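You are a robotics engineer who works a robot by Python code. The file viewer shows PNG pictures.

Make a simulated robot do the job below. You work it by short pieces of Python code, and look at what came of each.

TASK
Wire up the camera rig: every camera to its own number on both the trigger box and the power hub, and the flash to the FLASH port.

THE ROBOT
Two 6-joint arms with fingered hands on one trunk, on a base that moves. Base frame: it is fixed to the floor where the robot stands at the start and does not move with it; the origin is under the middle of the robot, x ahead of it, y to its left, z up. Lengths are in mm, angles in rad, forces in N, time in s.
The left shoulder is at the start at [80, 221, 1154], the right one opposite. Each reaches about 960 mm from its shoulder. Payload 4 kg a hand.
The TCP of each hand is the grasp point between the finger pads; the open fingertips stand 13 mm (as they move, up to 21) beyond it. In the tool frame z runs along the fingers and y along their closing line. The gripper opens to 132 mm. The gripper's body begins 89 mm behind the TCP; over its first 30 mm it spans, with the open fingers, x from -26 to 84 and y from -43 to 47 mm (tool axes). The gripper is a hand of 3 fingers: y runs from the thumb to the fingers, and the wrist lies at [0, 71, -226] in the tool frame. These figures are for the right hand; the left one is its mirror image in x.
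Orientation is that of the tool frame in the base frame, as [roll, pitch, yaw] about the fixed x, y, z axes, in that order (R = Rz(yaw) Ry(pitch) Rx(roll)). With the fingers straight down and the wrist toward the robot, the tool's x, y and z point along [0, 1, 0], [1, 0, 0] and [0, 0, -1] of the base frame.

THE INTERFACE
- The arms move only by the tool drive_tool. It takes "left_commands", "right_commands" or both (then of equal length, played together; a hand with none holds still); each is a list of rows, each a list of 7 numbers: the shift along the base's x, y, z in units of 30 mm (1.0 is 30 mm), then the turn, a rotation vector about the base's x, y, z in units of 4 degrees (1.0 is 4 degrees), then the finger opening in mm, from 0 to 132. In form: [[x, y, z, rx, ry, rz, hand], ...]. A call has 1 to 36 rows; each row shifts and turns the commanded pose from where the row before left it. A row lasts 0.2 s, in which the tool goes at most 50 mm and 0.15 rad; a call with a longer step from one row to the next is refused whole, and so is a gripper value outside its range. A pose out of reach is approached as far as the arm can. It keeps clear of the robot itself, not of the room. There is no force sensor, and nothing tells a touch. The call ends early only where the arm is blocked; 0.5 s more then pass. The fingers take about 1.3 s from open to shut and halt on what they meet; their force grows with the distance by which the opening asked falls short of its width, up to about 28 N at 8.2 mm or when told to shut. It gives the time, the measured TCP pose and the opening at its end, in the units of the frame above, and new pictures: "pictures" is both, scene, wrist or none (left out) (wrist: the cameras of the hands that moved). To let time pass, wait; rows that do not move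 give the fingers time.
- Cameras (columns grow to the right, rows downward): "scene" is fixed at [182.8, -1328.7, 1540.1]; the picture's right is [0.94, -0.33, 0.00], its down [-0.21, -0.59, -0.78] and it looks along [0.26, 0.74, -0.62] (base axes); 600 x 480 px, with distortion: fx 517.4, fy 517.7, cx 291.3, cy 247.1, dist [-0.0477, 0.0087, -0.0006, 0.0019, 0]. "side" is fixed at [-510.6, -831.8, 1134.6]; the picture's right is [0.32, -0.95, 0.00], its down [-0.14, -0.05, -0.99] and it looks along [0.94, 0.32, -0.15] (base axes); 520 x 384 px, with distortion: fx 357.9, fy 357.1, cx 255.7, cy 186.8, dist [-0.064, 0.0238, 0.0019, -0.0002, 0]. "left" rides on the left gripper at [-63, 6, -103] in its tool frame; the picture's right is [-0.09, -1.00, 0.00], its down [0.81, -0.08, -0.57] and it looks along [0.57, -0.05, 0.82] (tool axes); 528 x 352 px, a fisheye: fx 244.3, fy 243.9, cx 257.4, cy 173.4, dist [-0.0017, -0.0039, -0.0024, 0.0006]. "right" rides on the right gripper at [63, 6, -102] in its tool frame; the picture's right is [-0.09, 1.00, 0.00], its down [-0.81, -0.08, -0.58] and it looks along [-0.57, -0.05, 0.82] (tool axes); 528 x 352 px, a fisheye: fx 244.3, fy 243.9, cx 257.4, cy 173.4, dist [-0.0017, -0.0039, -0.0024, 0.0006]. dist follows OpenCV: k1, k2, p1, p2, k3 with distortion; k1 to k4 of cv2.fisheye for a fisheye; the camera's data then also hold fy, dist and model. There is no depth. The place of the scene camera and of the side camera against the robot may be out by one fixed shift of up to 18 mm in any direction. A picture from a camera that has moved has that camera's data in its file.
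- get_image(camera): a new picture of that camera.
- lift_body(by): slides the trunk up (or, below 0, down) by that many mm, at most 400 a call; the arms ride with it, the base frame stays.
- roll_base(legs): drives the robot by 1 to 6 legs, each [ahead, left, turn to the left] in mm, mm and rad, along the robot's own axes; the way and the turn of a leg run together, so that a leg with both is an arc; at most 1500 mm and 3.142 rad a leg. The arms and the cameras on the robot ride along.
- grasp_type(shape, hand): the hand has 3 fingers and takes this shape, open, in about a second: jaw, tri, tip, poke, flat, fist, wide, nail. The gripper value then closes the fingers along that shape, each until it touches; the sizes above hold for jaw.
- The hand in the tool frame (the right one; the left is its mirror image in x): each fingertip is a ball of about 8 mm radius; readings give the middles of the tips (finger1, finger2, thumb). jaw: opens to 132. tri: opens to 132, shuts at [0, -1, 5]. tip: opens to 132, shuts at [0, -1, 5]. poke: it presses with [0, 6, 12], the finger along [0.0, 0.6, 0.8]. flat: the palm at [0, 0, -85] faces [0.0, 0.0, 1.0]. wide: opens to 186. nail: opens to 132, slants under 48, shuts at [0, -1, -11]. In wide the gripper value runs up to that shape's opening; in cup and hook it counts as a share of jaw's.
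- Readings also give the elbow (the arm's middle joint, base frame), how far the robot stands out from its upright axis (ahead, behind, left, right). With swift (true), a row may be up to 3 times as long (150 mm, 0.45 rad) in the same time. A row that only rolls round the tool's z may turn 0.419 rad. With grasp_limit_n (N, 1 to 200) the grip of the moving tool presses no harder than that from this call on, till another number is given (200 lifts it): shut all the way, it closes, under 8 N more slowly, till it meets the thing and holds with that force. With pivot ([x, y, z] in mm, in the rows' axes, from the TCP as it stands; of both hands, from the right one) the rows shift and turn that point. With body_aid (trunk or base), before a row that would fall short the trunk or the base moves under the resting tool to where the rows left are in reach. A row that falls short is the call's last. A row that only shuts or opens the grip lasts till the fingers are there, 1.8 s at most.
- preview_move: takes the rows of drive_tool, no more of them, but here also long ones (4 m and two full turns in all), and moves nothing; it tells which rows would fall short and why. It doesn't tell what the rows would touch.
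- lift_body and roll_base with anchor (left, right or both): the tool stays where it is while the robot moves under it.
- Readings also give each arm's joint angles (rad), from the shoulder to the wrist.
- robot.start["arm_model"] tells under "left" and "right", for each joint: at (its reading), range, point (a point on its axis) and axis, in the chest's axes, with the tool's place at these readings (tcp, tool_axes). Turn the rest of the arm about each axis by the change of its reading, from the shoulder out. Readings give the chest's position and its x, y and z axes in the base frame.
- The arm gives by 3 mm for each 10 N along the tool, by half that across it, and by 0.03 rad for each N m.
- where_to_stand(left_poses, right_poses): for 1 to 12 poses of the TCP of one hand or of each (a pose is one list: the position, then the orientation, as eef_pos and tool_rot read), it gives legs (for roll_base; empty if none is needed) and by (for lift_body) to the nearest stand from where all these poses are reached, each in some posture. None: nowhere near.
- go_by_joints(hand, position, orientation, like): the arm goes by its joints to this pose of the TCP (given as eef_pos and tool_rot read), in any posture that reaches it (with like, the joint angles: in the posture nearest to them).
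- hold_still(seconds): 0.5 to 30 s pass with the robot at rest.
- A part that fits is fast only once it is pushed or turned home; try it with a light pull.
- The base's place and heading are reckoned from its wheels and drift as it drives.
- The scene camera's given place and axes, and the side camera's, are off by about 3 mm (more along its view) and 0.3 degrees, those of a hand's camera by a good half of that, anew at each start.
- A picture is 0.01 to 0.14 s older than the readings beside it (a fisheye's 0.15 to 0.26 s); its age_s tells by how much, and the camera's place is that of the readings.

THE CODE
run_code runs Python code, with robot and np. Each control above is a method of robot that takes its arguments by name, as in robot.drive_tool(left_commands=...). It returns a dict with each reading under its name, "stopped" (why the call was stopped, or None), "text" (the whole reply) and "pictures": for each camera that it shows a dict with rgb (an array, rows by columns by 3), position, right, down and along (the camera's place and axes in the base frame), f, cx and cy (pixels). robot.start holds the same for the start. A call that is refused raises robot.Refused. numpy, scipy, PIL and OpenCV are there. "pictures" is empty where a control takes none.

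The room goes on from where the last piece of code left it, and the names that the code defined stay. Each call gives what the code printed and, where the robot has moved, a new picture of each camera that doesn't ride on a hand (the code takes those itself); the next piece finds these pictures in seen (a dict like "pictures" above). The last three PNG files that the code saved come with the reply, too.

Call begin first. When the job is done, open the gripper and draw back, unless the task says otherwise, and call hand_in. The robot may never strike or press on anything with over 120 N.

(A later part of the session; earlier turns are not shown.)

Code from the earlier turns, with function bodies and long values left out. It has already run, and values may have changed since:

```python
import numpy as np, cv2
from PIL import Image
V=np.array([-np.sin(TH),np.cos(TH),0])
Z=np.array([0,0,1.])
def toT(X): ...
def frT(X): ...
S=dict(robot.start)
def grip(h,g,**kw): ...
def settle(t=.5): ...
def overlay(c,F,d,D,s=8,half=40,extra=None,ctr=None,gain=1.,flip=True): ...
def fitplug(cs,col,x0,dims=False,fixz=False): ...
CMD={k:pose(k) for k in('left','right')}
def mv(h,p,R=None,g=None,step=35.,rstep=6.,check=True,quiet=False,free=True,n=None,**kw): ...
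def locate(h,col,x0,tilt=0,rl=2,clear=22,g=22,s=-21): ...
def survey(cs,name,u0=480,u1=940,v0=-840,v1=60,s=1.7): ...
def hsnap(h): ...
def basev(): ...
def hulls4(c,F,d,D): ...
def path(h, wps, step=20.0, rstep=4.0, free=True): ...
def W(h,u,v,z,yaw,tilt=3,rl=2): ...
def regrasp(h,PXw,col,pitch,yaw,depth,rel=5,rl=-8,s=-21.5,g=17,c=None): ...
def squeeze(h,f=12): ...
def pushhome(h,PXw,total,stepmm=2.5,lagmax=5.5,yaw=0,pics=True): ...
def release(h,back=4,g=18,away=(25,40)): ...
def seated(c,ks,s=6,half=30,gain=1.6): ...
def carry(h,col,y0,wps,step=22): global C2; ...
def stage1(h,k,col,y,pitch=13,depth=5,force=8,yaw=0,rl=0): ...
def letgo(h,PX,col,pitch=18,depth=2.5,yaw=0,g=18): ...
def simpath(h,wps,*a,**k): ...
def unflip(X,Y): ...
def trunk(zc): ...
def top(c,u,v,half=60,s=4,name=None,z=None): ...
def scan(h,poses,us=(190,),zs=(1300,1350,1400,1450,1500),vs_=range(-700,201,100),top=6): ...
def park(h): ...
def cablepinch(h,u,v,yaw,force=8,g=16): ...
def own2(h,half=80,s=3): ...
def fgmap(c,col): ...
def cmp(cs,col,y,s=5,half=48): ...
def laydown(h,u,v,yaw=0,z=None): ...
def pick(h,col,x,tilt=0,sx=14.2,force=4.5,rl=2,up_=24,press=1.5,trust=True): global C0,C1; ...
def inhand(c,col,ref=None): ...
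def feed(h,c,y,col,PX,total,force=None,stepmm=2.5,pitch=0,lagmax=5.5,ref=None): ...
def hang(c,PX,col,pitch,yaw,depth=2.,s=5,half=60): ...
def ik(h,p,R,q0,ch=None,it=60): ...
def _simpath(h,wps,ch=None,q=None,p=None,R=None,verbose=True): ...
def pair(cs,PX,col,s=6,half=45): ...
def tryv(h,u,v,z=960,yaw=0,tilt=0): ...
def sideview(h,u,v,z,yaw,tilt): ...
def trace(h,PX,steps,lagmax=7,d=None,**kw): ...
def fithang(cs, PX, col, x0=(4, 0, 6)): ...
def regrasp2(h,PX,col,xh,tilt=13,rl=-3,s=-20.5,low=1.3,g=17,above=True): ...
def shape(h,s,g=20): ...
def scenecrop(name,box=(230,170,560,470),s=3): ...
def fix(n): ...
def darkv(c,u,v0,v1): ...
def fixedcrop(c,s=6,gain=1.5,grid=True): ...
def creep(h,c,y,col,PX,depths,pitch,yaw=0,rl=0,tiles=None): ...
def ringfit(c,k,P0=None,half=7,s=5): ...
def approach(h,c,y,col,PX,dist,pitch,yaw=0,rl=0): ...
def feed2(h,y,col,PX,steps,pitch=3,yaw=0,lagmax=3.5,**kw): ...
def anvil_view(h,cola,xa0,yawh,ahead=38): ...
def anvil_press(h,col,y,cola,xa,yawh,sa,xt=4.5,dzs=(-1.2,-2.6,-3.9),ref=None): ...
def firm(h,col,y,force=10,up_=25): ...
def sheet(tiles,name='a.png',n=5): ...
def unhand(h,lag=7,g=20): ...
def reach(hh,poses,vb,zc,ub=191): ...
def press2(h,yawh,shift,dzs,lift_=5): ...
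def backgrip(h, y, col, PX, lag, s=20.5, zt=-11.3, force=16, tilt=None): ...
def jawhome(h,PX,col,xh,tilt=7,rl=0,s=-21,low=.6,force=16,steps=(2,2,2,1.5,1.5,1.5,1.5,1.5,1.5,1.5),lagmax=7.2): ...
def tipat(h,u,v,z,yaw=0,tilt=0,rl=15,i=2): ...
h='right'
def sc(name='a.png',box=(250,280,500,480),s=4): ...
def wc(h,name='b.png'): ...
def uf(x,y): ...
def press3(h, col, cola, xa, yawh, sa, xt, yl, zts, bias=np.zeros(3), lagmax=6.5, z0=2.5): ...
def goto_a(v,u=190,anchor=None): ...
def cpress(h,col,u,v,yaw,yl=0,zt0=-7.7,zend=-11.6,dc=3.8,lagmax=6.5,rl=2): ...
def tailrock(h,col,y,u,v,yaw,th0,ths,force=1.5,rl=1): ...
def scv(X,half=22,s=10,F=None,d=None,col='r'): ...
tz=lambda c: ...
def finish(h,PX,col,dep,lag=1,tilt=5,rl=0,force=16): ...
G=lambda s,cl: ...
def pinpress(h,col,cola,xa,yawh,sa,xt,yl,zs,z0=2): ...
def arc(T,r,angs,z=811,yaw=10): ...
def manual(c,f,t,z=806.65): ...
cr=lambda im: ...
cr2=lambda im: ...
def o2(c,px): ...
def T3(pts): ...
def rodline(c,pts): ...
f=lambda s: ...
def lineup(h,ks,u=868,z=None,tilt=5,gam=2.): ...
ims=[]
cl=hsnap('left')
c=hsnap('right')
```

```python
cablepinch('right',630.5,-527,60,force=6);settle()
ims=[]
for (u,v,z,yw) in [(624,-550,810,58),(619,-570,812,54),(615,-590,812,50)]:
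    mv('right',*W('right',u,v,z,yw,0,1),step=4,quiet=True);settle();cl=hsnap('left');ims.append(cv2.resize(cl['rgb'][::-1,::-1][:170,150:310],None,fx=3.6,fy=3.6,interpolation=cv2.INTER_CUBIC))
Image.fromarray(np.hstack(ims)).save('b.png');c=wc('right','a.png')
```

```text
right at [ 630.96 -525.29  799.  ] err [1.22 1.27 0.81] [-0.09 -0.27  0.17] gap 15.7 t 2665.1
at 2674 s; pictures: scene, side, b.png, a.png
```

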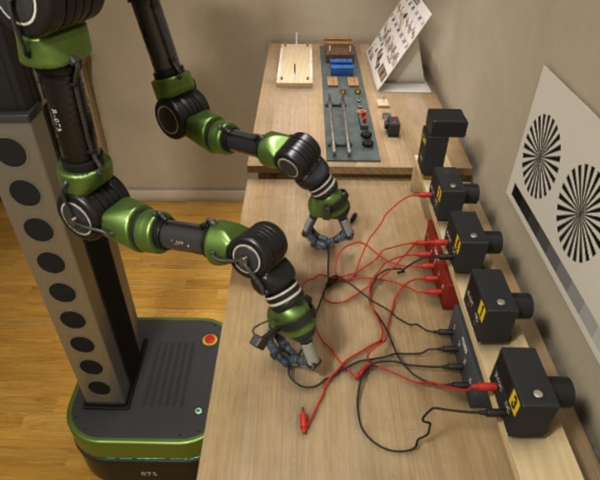

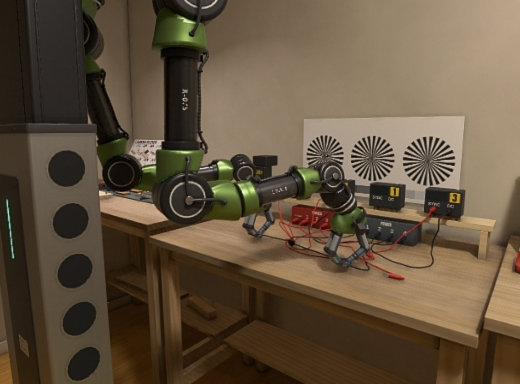

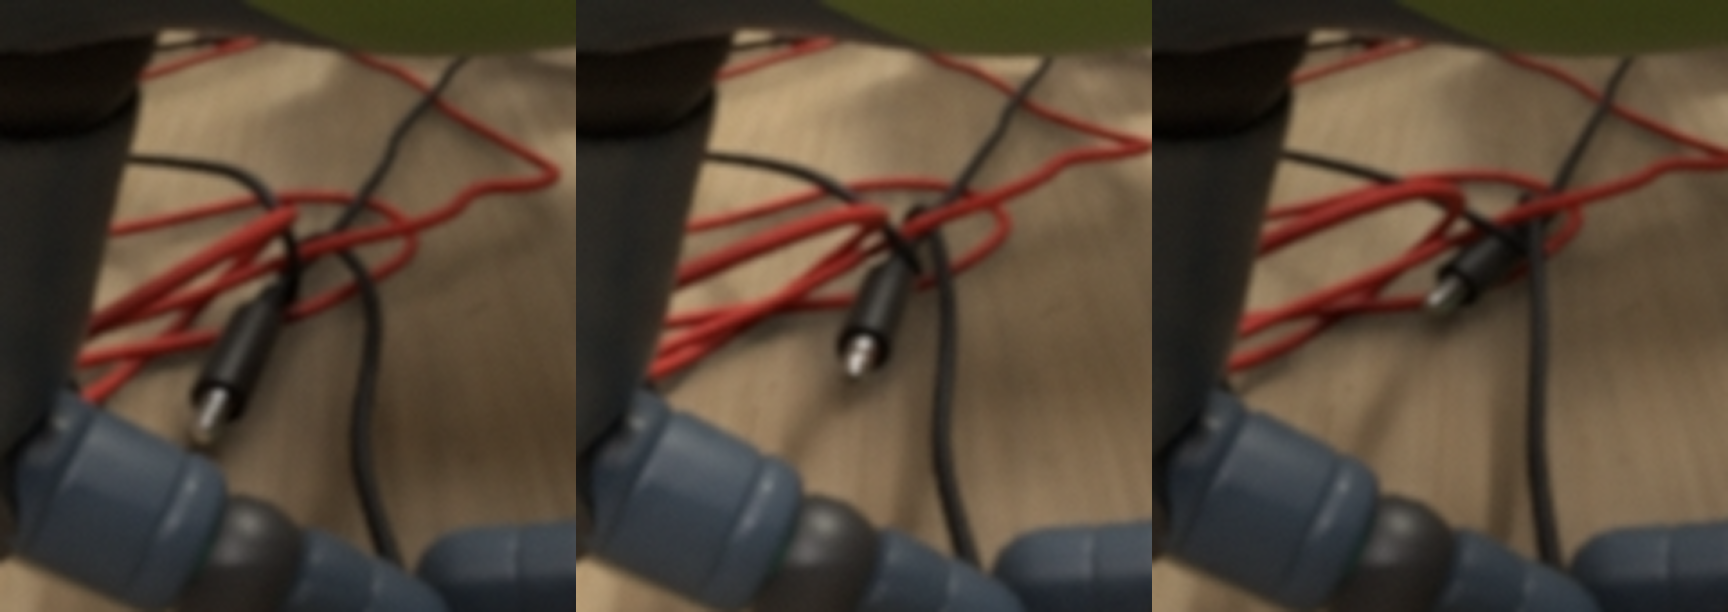

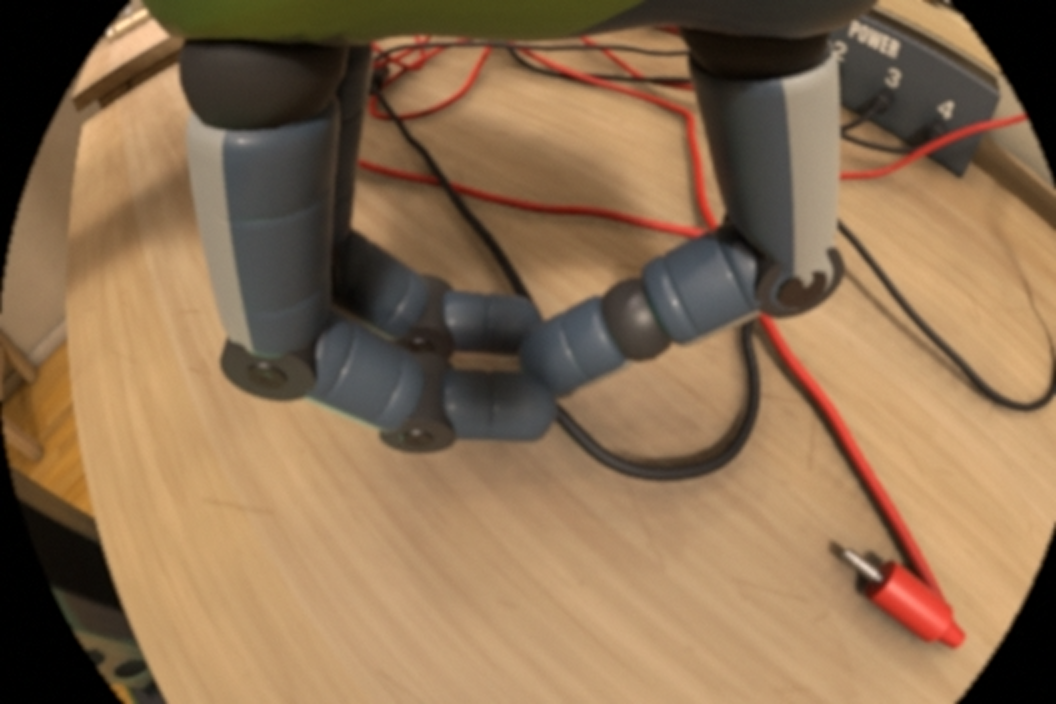

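```python
mv('right',*W('right',618,-577,812,52,0,1),step=4,quiet=True)
p,R=CMD['left'];print(toT(p))
mv('left',p-V*30+Z*5,R,step=5,quiet=True);settle()
cl=hsnap('left');Image.fromarray(cv2.resize(cl['rgb'][::-1,::-1][:170,150:330],None,fx=5,fy=5,interpolation=cv2.INTER_CUBIC)).save('b.png')
s_=sc('a.png',box=(300,235,380,315),s=11)
```

```text
[ 691.55 -249.77  809.62]
at 2678 s; pictures: scene, side, b.png, a.png
```

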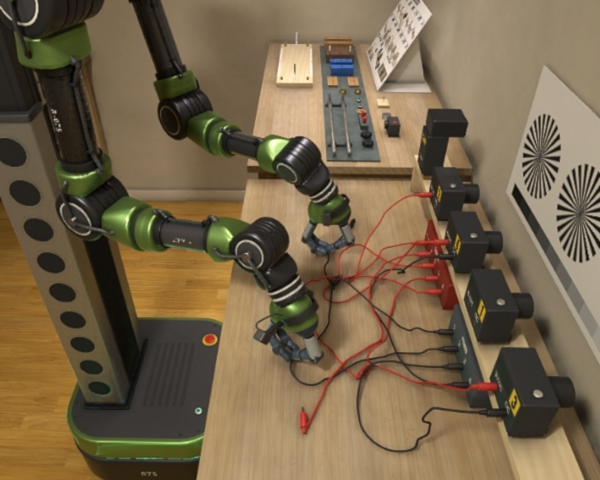

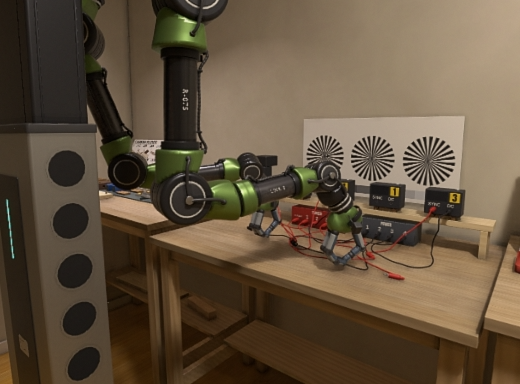

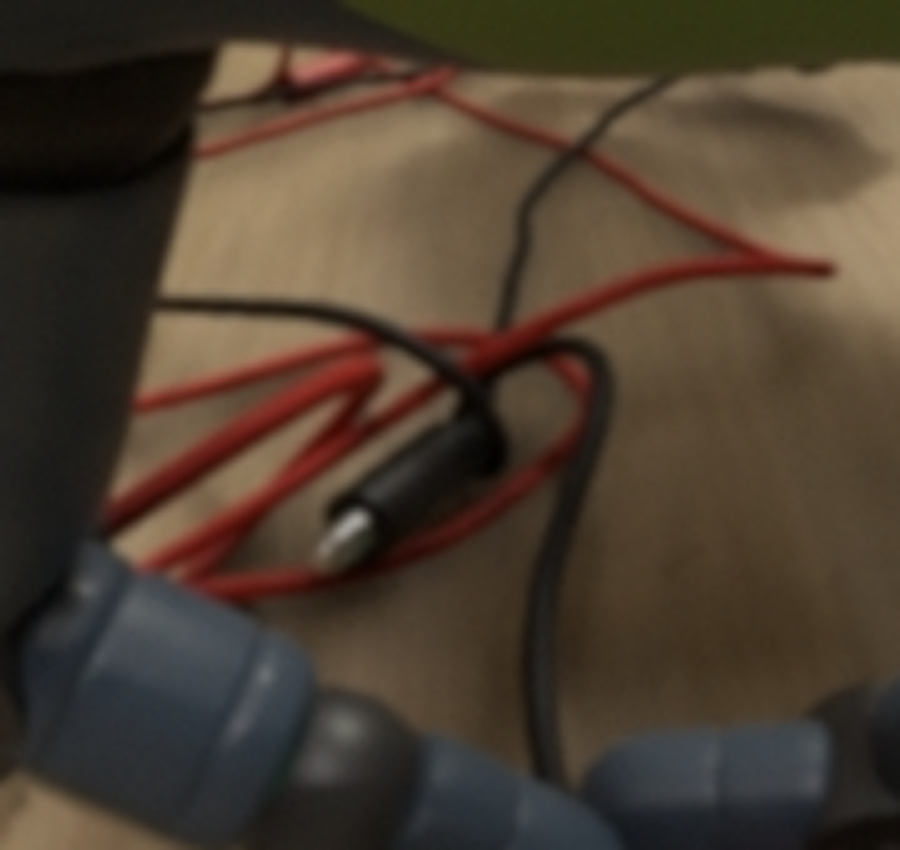

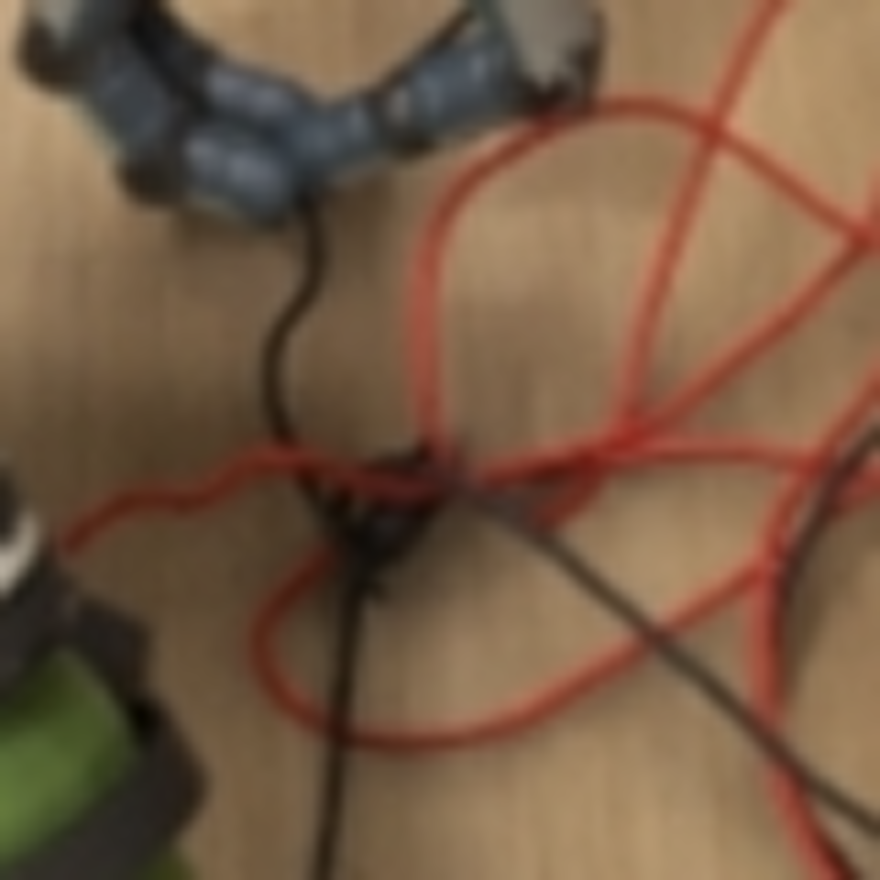

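```python
path('right',[W('right',660,-585,822,50,0,1),W('right',715,-585,826,45,0,1)],step=8)
p,R=CMD['left'];mv('left',frT([705,-268,818]),R,step=5,quiet=True);settle()
crop=lambda cl:cv2.resize(cl['rgb'][::-1,::-1][:170,150:310],None,fx=3.6,fy=3.6,interpolation=cv2.INTER_CUBIC)
ims=[crop(hsnap('left'))]
for v in(-600,-615):
    mv('right',*W('right',715,v,826,45,0,1),step=3,quiet=True);settle();ims.append(crop(hsnap('left')))
Image.fromarray(np.hstack(ims)).save('b.png');s_=sc('a.png',box=(290,235,410,355),s=7)
```

```text
path end [ 716.68 -584.52  825.8 ] gap 0.1 t 2681.0
at 2687 s; pictures: scene, side, b.png, a.png
```

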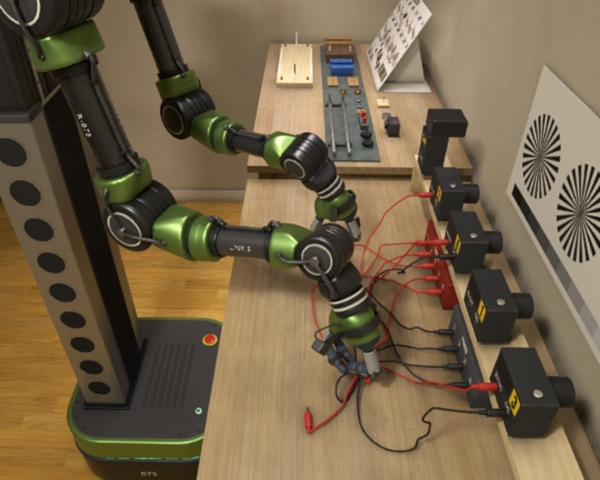

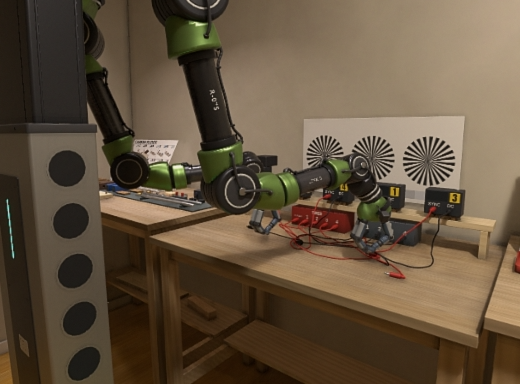

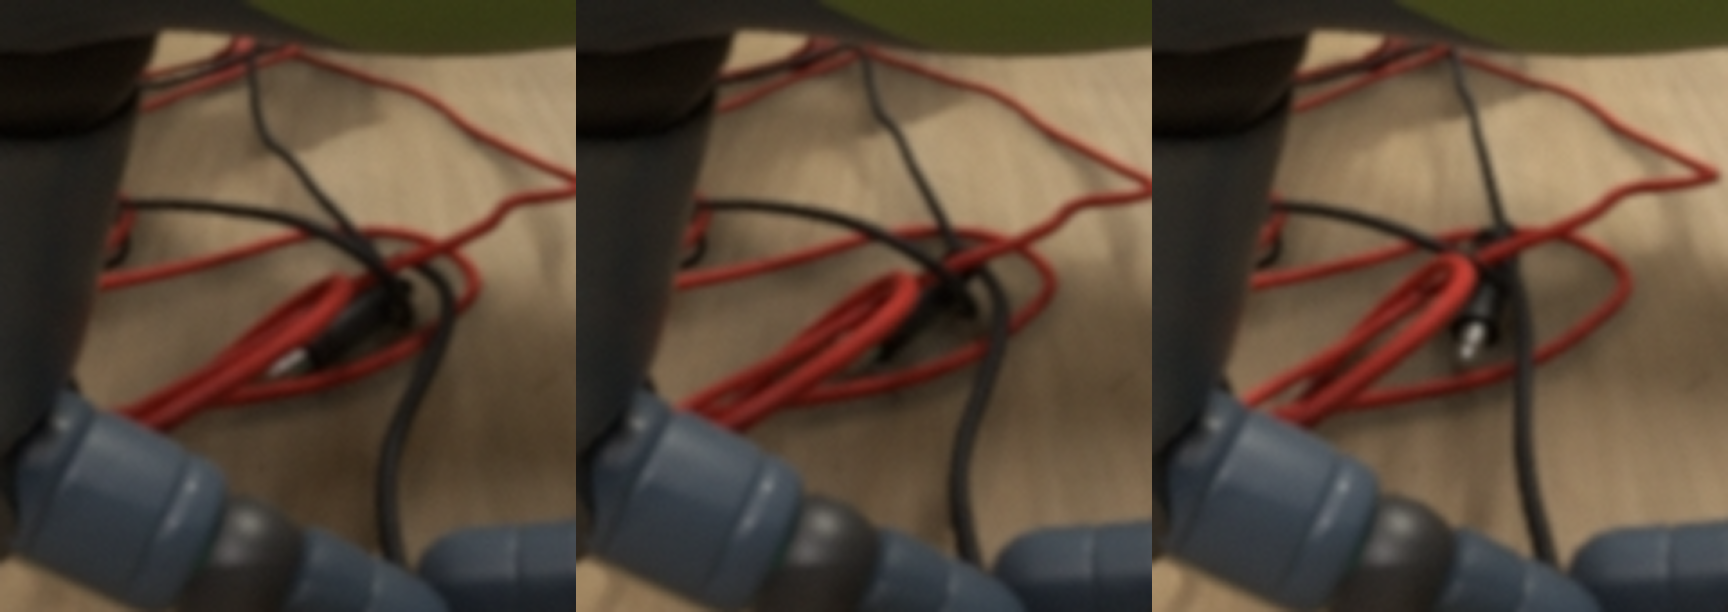

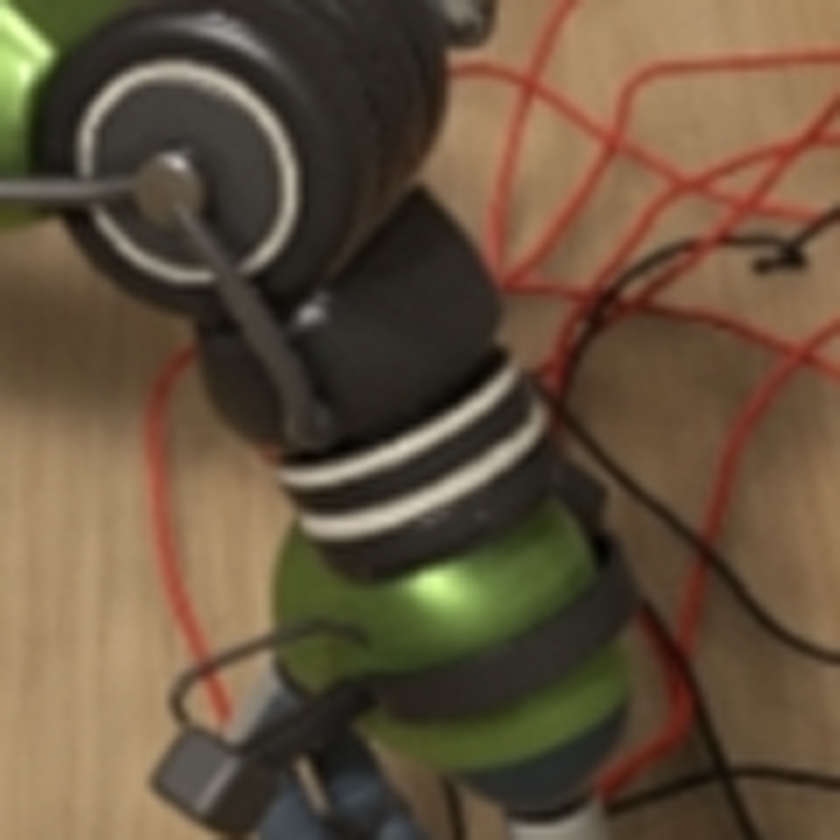

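```python
ims=[]
for v in(-623,-631,-641):
    mv('right',*W('right',718,v,826,45,0,1),step=2.5,quiet=True);settle();ims.append(crop(hsnap('left')))
Image.fromarray(np.hstack(ims)).save('b.png');c=wc('right','a.png')
```

```text
at 2693 s; pictures: scene, side, b.png, a.png
```

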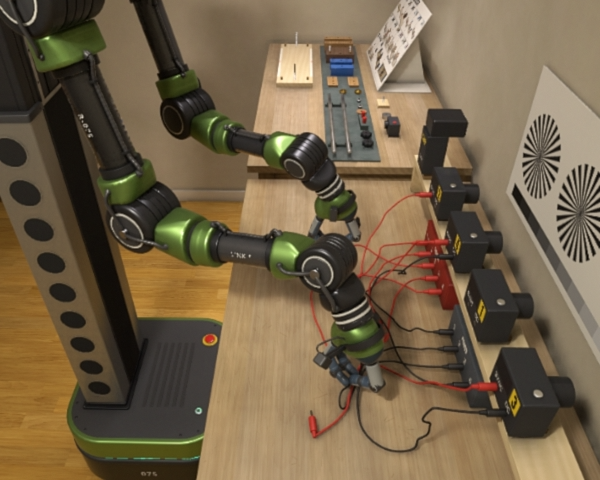

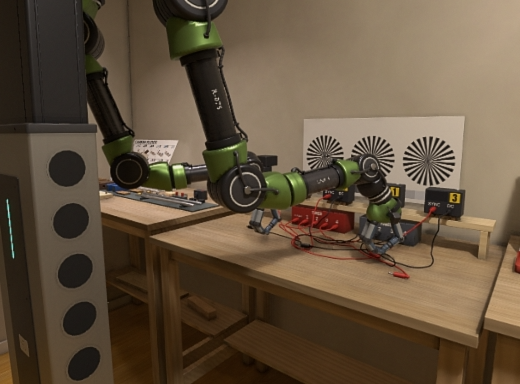

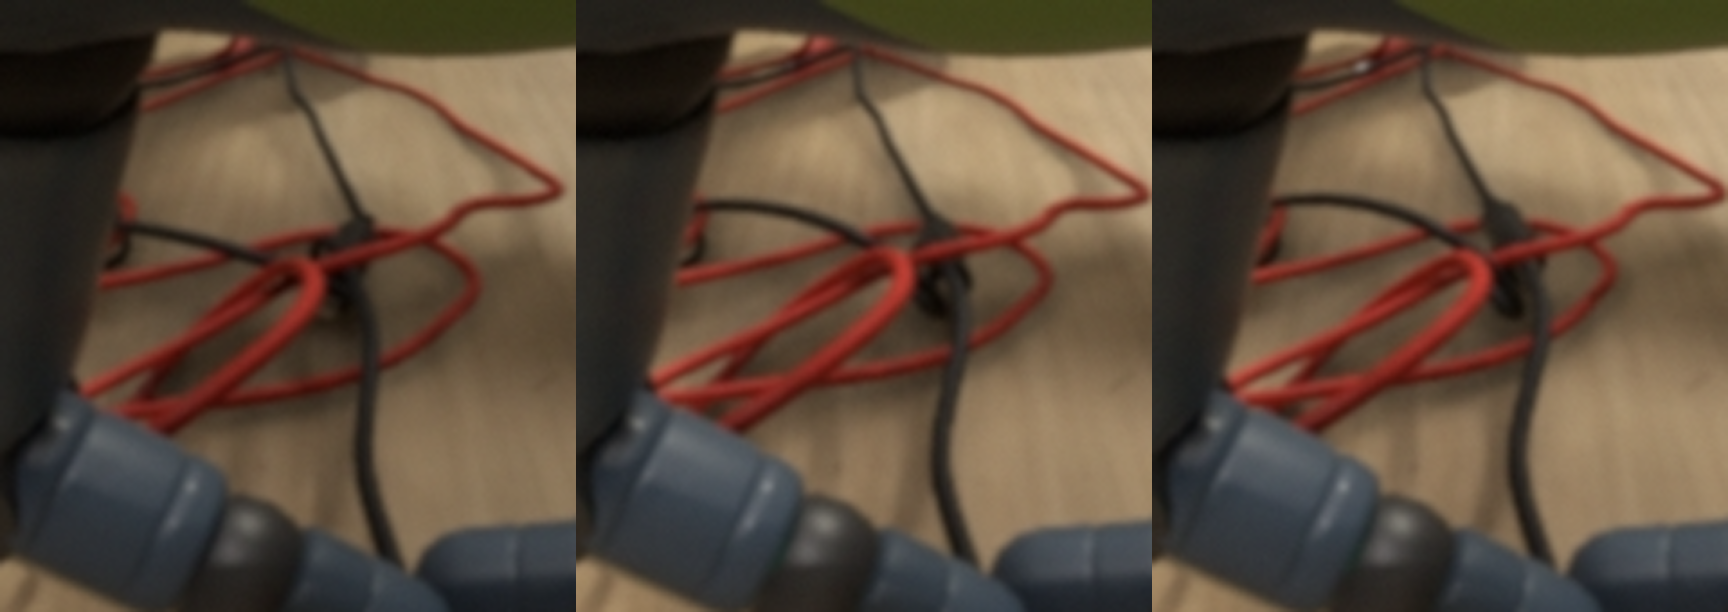

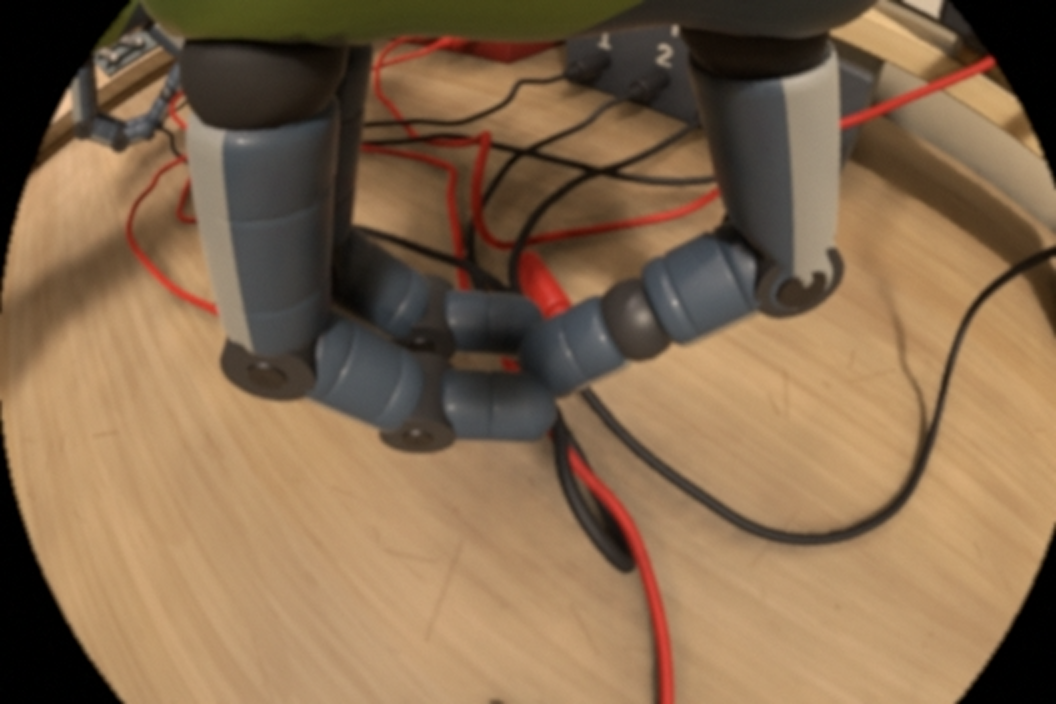

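```python
ims=[]
for (u,v) in[(712,-660),(695,-690)]:
    mv('right',*W('right',u,v,826,35,0,1),step=4,quiet=True);settle();ims.append(crop(hsnap('left')))
p,R=CMD['left'];mv('left',frT([700,-240,835]),R,step=5,quiet=True);settle();ims.append(crop(hsnap('left')))
Image.fromarray(np.hstack(ims)).save('b.png');c=wc('right','a.png')
```

```text
at 2701 s; pictures: scene, side, b.png, a.png
```

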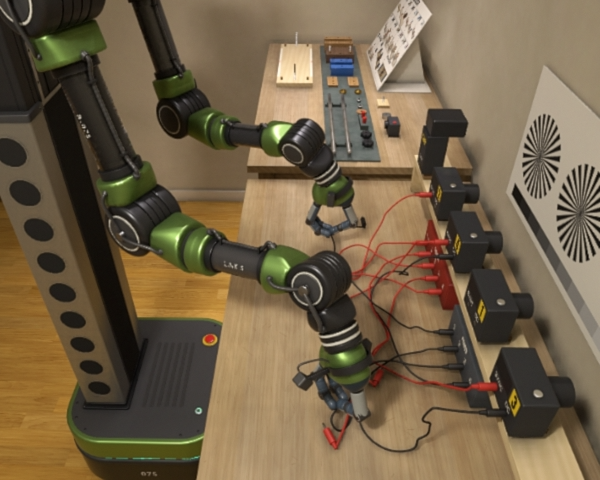

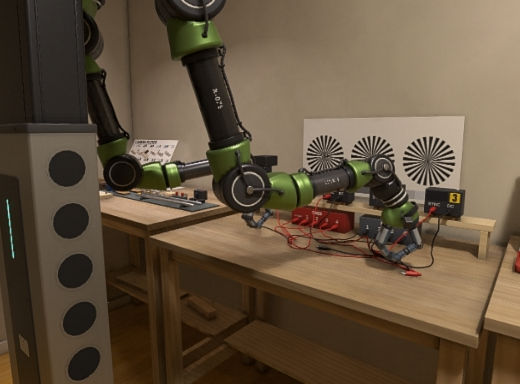

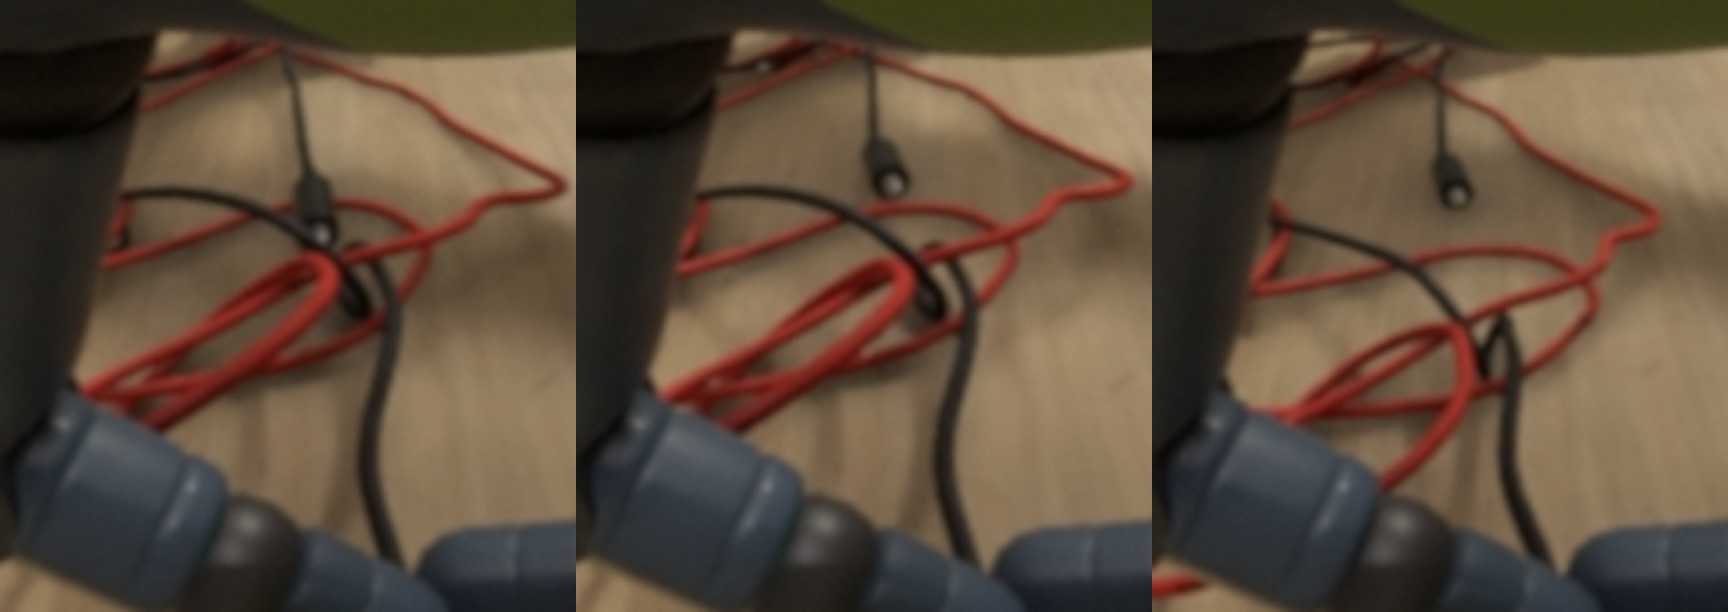

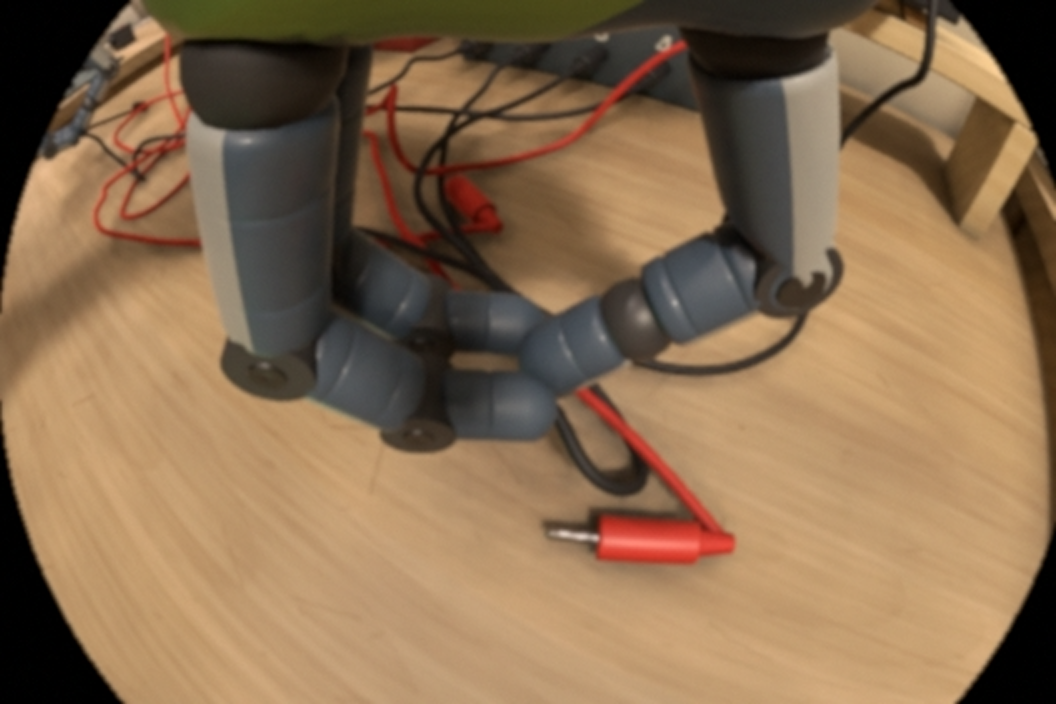

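```python
path('right',[W('right',650,-650,835,30,0,1),W('right',595,-600,825,20,0,1),W('right',592,-598,803,20,0,1)],step=9)
grip('right',16,grasp_limit_n=200)
p,R=CMD['right'];mv('right',p+Z*45,R,step=12,quiet=True)
p,R=CMD['left'];mv('left',frT([690,-235,803]),R,step=8,quiet=True);grip('left',16,grasp_limit_n=200)
p,R=CMD['left'];path('left',[(p+Z*50,R),W('left',660,-100,930,-70,0,1),W('left',640,120,990,-30,5,1)],step=30,rstep=6)
mv('right',*W('right',660,-600,930,0,0,0),quiet=True);grip('right',132);settle();cs=[]
for (u,v,z,yw) in [(690,-660,935,0),(690,-500,935,0),(690,-330,920,30),(720,-190,910,50)]:
    mv(h,*W(h,u,v,z,yw,0,0),quiet=True);settle();cs.append(hsnap(h))
survey(cs,'a.png',520,920,-800,-60,s=2.1);
```

```text
path end [ 590.26 -597.21  804.1 ] gap 0.1 t 2705.6
path end [640.06 120.4  989.  ] gap 15.3 t 2714.4
at 2726 s; pictures: scene, side, a.png
```

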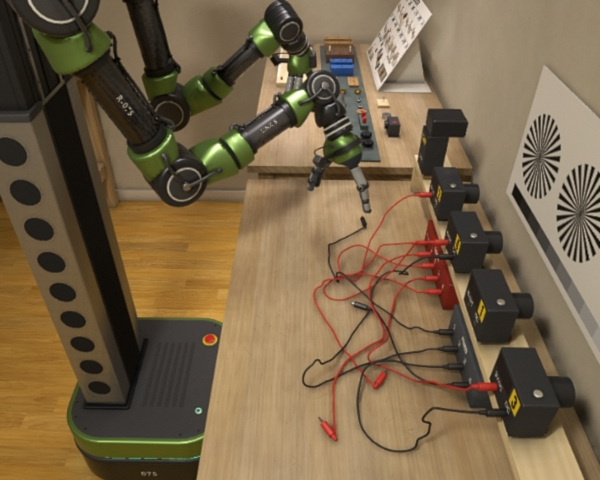

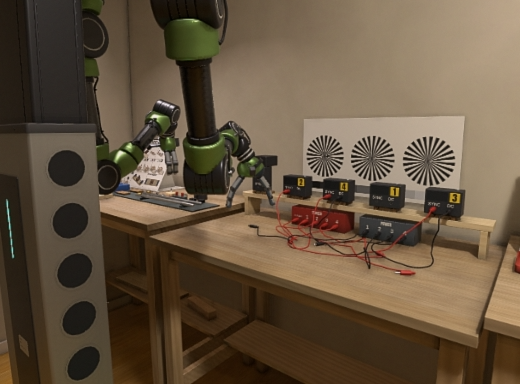

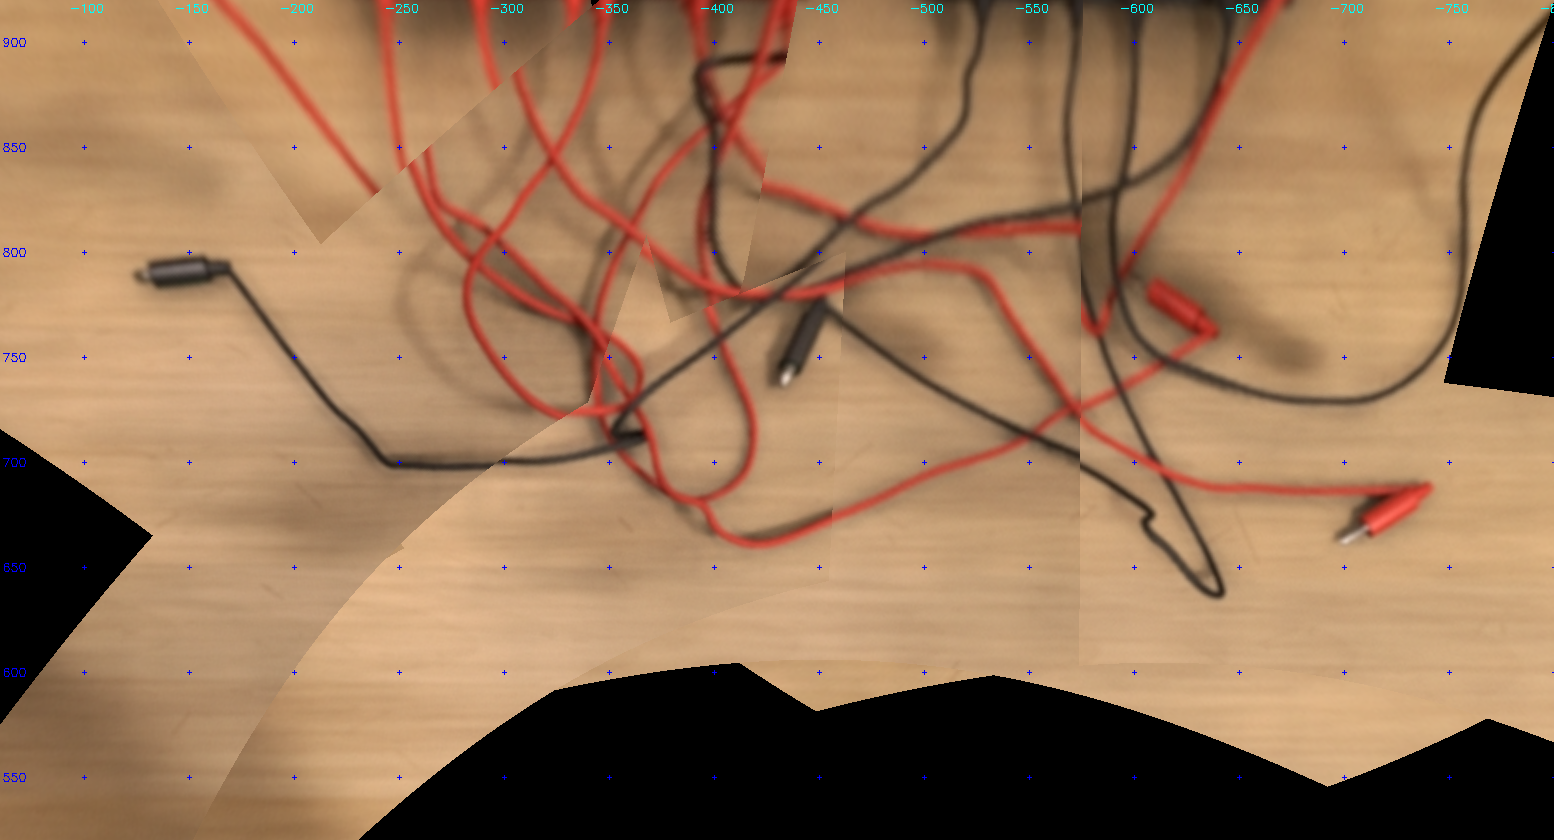

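```python
print(reach('right',[(792,-148,799,97,0,2),(792,-148,830,97,0,2)],basev(),1400))
for vb in(-191,-300,-380): print(vb,reach('right',[(755,-443,810,65,0,1),(682,-730,810,30,0,1),(715,-710,836,30,0,1),(897,-597,920,0,6,0),(897,-553,920,0,6,0)],vb,1400),reach('right',[(897,-597,920,0,6,0),(897,-553,920,0,6,0)],vb,1500))
print(S['trunk travel left (down, up)'])
grip(h,18,grasp_limit_n=200)
mv(h,*W(h,770,-160,870,85,0,2),quiet=True)
x,t1=locate(h,'k',[790,-134,97],g=18,s=-15,clear=14)
x,t2=locate(h,'k',[x[0],x[1],x[3]],g=18,s=-15,clear=14)
Image.fromarray(np.hstack([t1,t2])).save('c.png');c=wc(h)
```

```text
[0.34, 0.31]
-191 [0.35, 0.37, 0.43, 0.54, 0.48] [0.51, 0.6]
-300 [0.61, 0.59, 0.63, 0.4, 0.36] [0.64, 0.62]
-380 [0.78, 0.74, 0.65, 0.33, 0.3] [0.59, 0.51]
[-652.0, 188.0]
plug [ 786.77 -135.65  806.71   95.83    0.04] 0.39
plug [ 786.55 -135.77  806.72   95.94    0.09] 0.37
at 2733 s; pictures: scene, side, c.png, b.png
```

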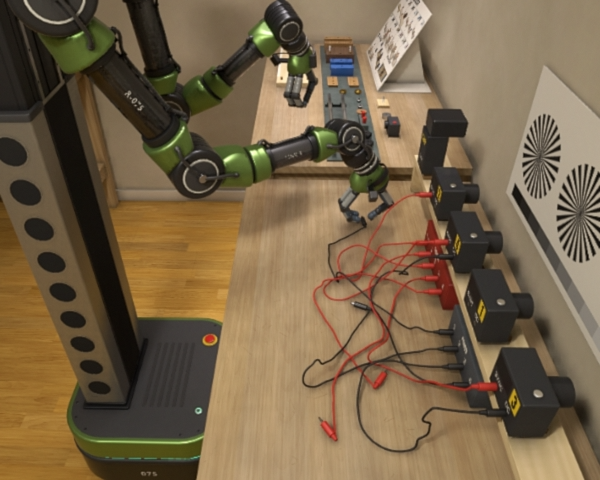

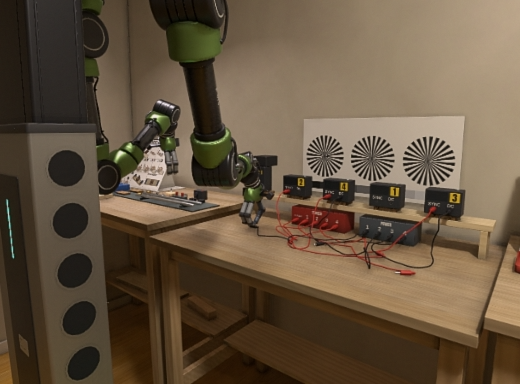

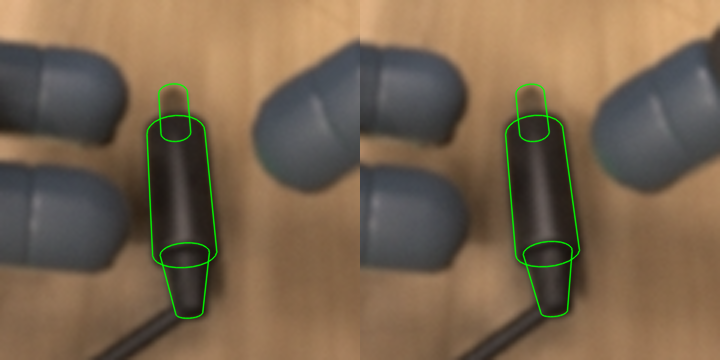

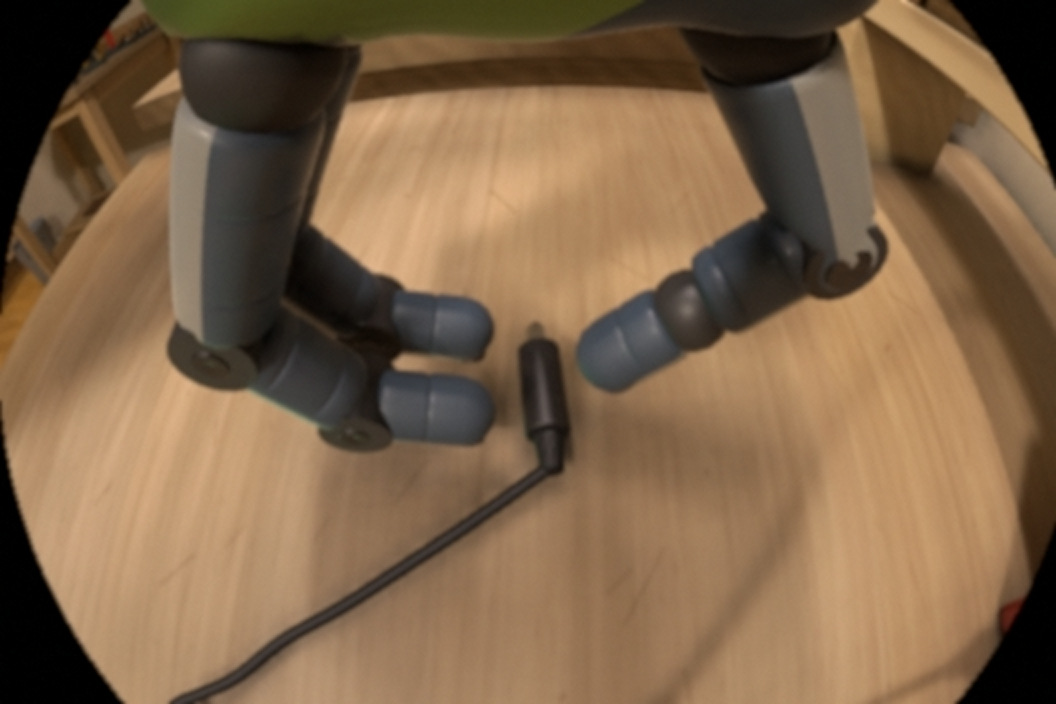

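```python
y=pick(h,'k',x,sx=13.9)
if 6<S['right_finger_gap']<9:
    path(h,[W(h,700,-190,840,75,0,1),W(h,640,-300,850,45,0,1),W(h,630,-430,855,25,0,1)],step=14,rstep=3);settle();print(S['right_finger_gap'])
    c=wc(h)
```

```text
right at [ 787.92 -150.18  798.8 ] err [0.92 0.02 2.42] [ 0.2  -0.28  0.21] gap 18.3 t 2734.2
[[12.3, 17.6, -10.2], [-12.2, 17.6, -10.7], [0.1, -18.3, -11.6]]
before closing [-14.04  -0.62  -7.71   0.14   0.24] 0.38
in hand [-14.19  -0.89  -8.31  -3.16   2.48] 0.44 8.3
path end [ 630.8  -429.63  854.7 ] gap 8.2 t 2743.4
8.2
at 2744 s; pictures: scene, side, a.png, b.png
```

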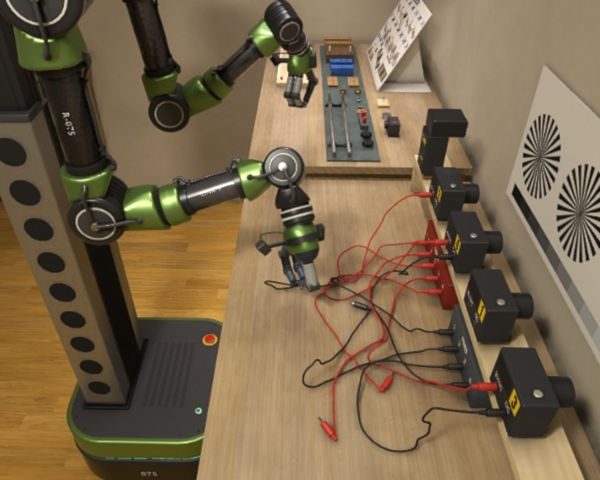

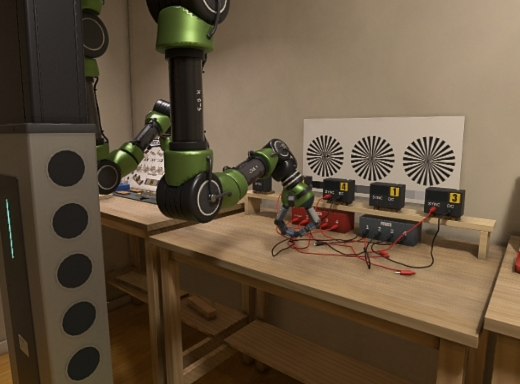

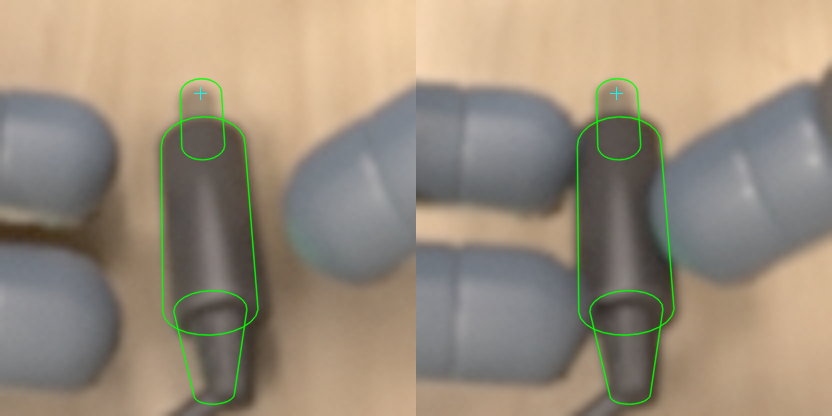

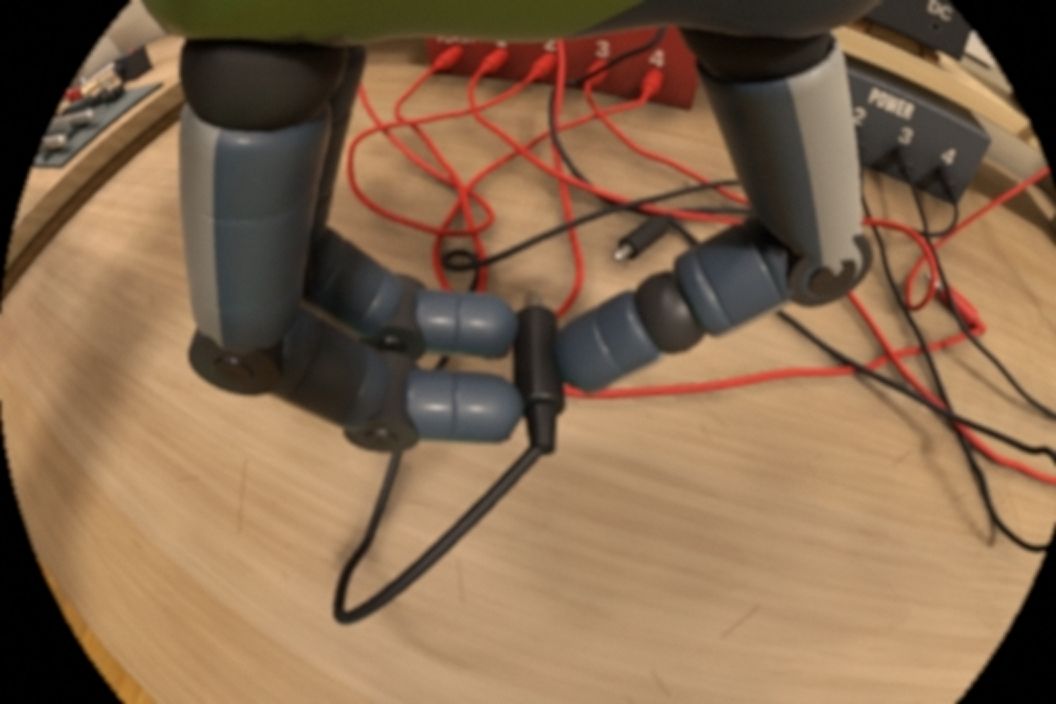

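```python
xm=manual(c,(630,248),(676,222))
path(h,[W(h,690,-470,850,50,0,1),W(h,728,-482,836,63,0,1)],step=12,rstep=3);settle()
c=wc(h)
xa,(Fa,da,D),e=fitplug([c],'k',[xm[0],xm[1],806.65,xm[3],0],fixz=True);print(xa,e)
Image.fromarray(np.hstack([overlay(c,Fa,da,D,s=4,half=60),fixedcrop(c,s=4)])).save('c.png')
```

```text
[ 744.75 -434.65  806.65  148.      0.  ] 34.04241921637835
path end [ 727.22 -481.52  835.6 ] gap 7.3 t 2748.0
[ 742.84 -443.2   806.66  165.28   -0.01] 0.6305831353375664
at 2748 s; pictures: scene, side, b.png, c.png
```

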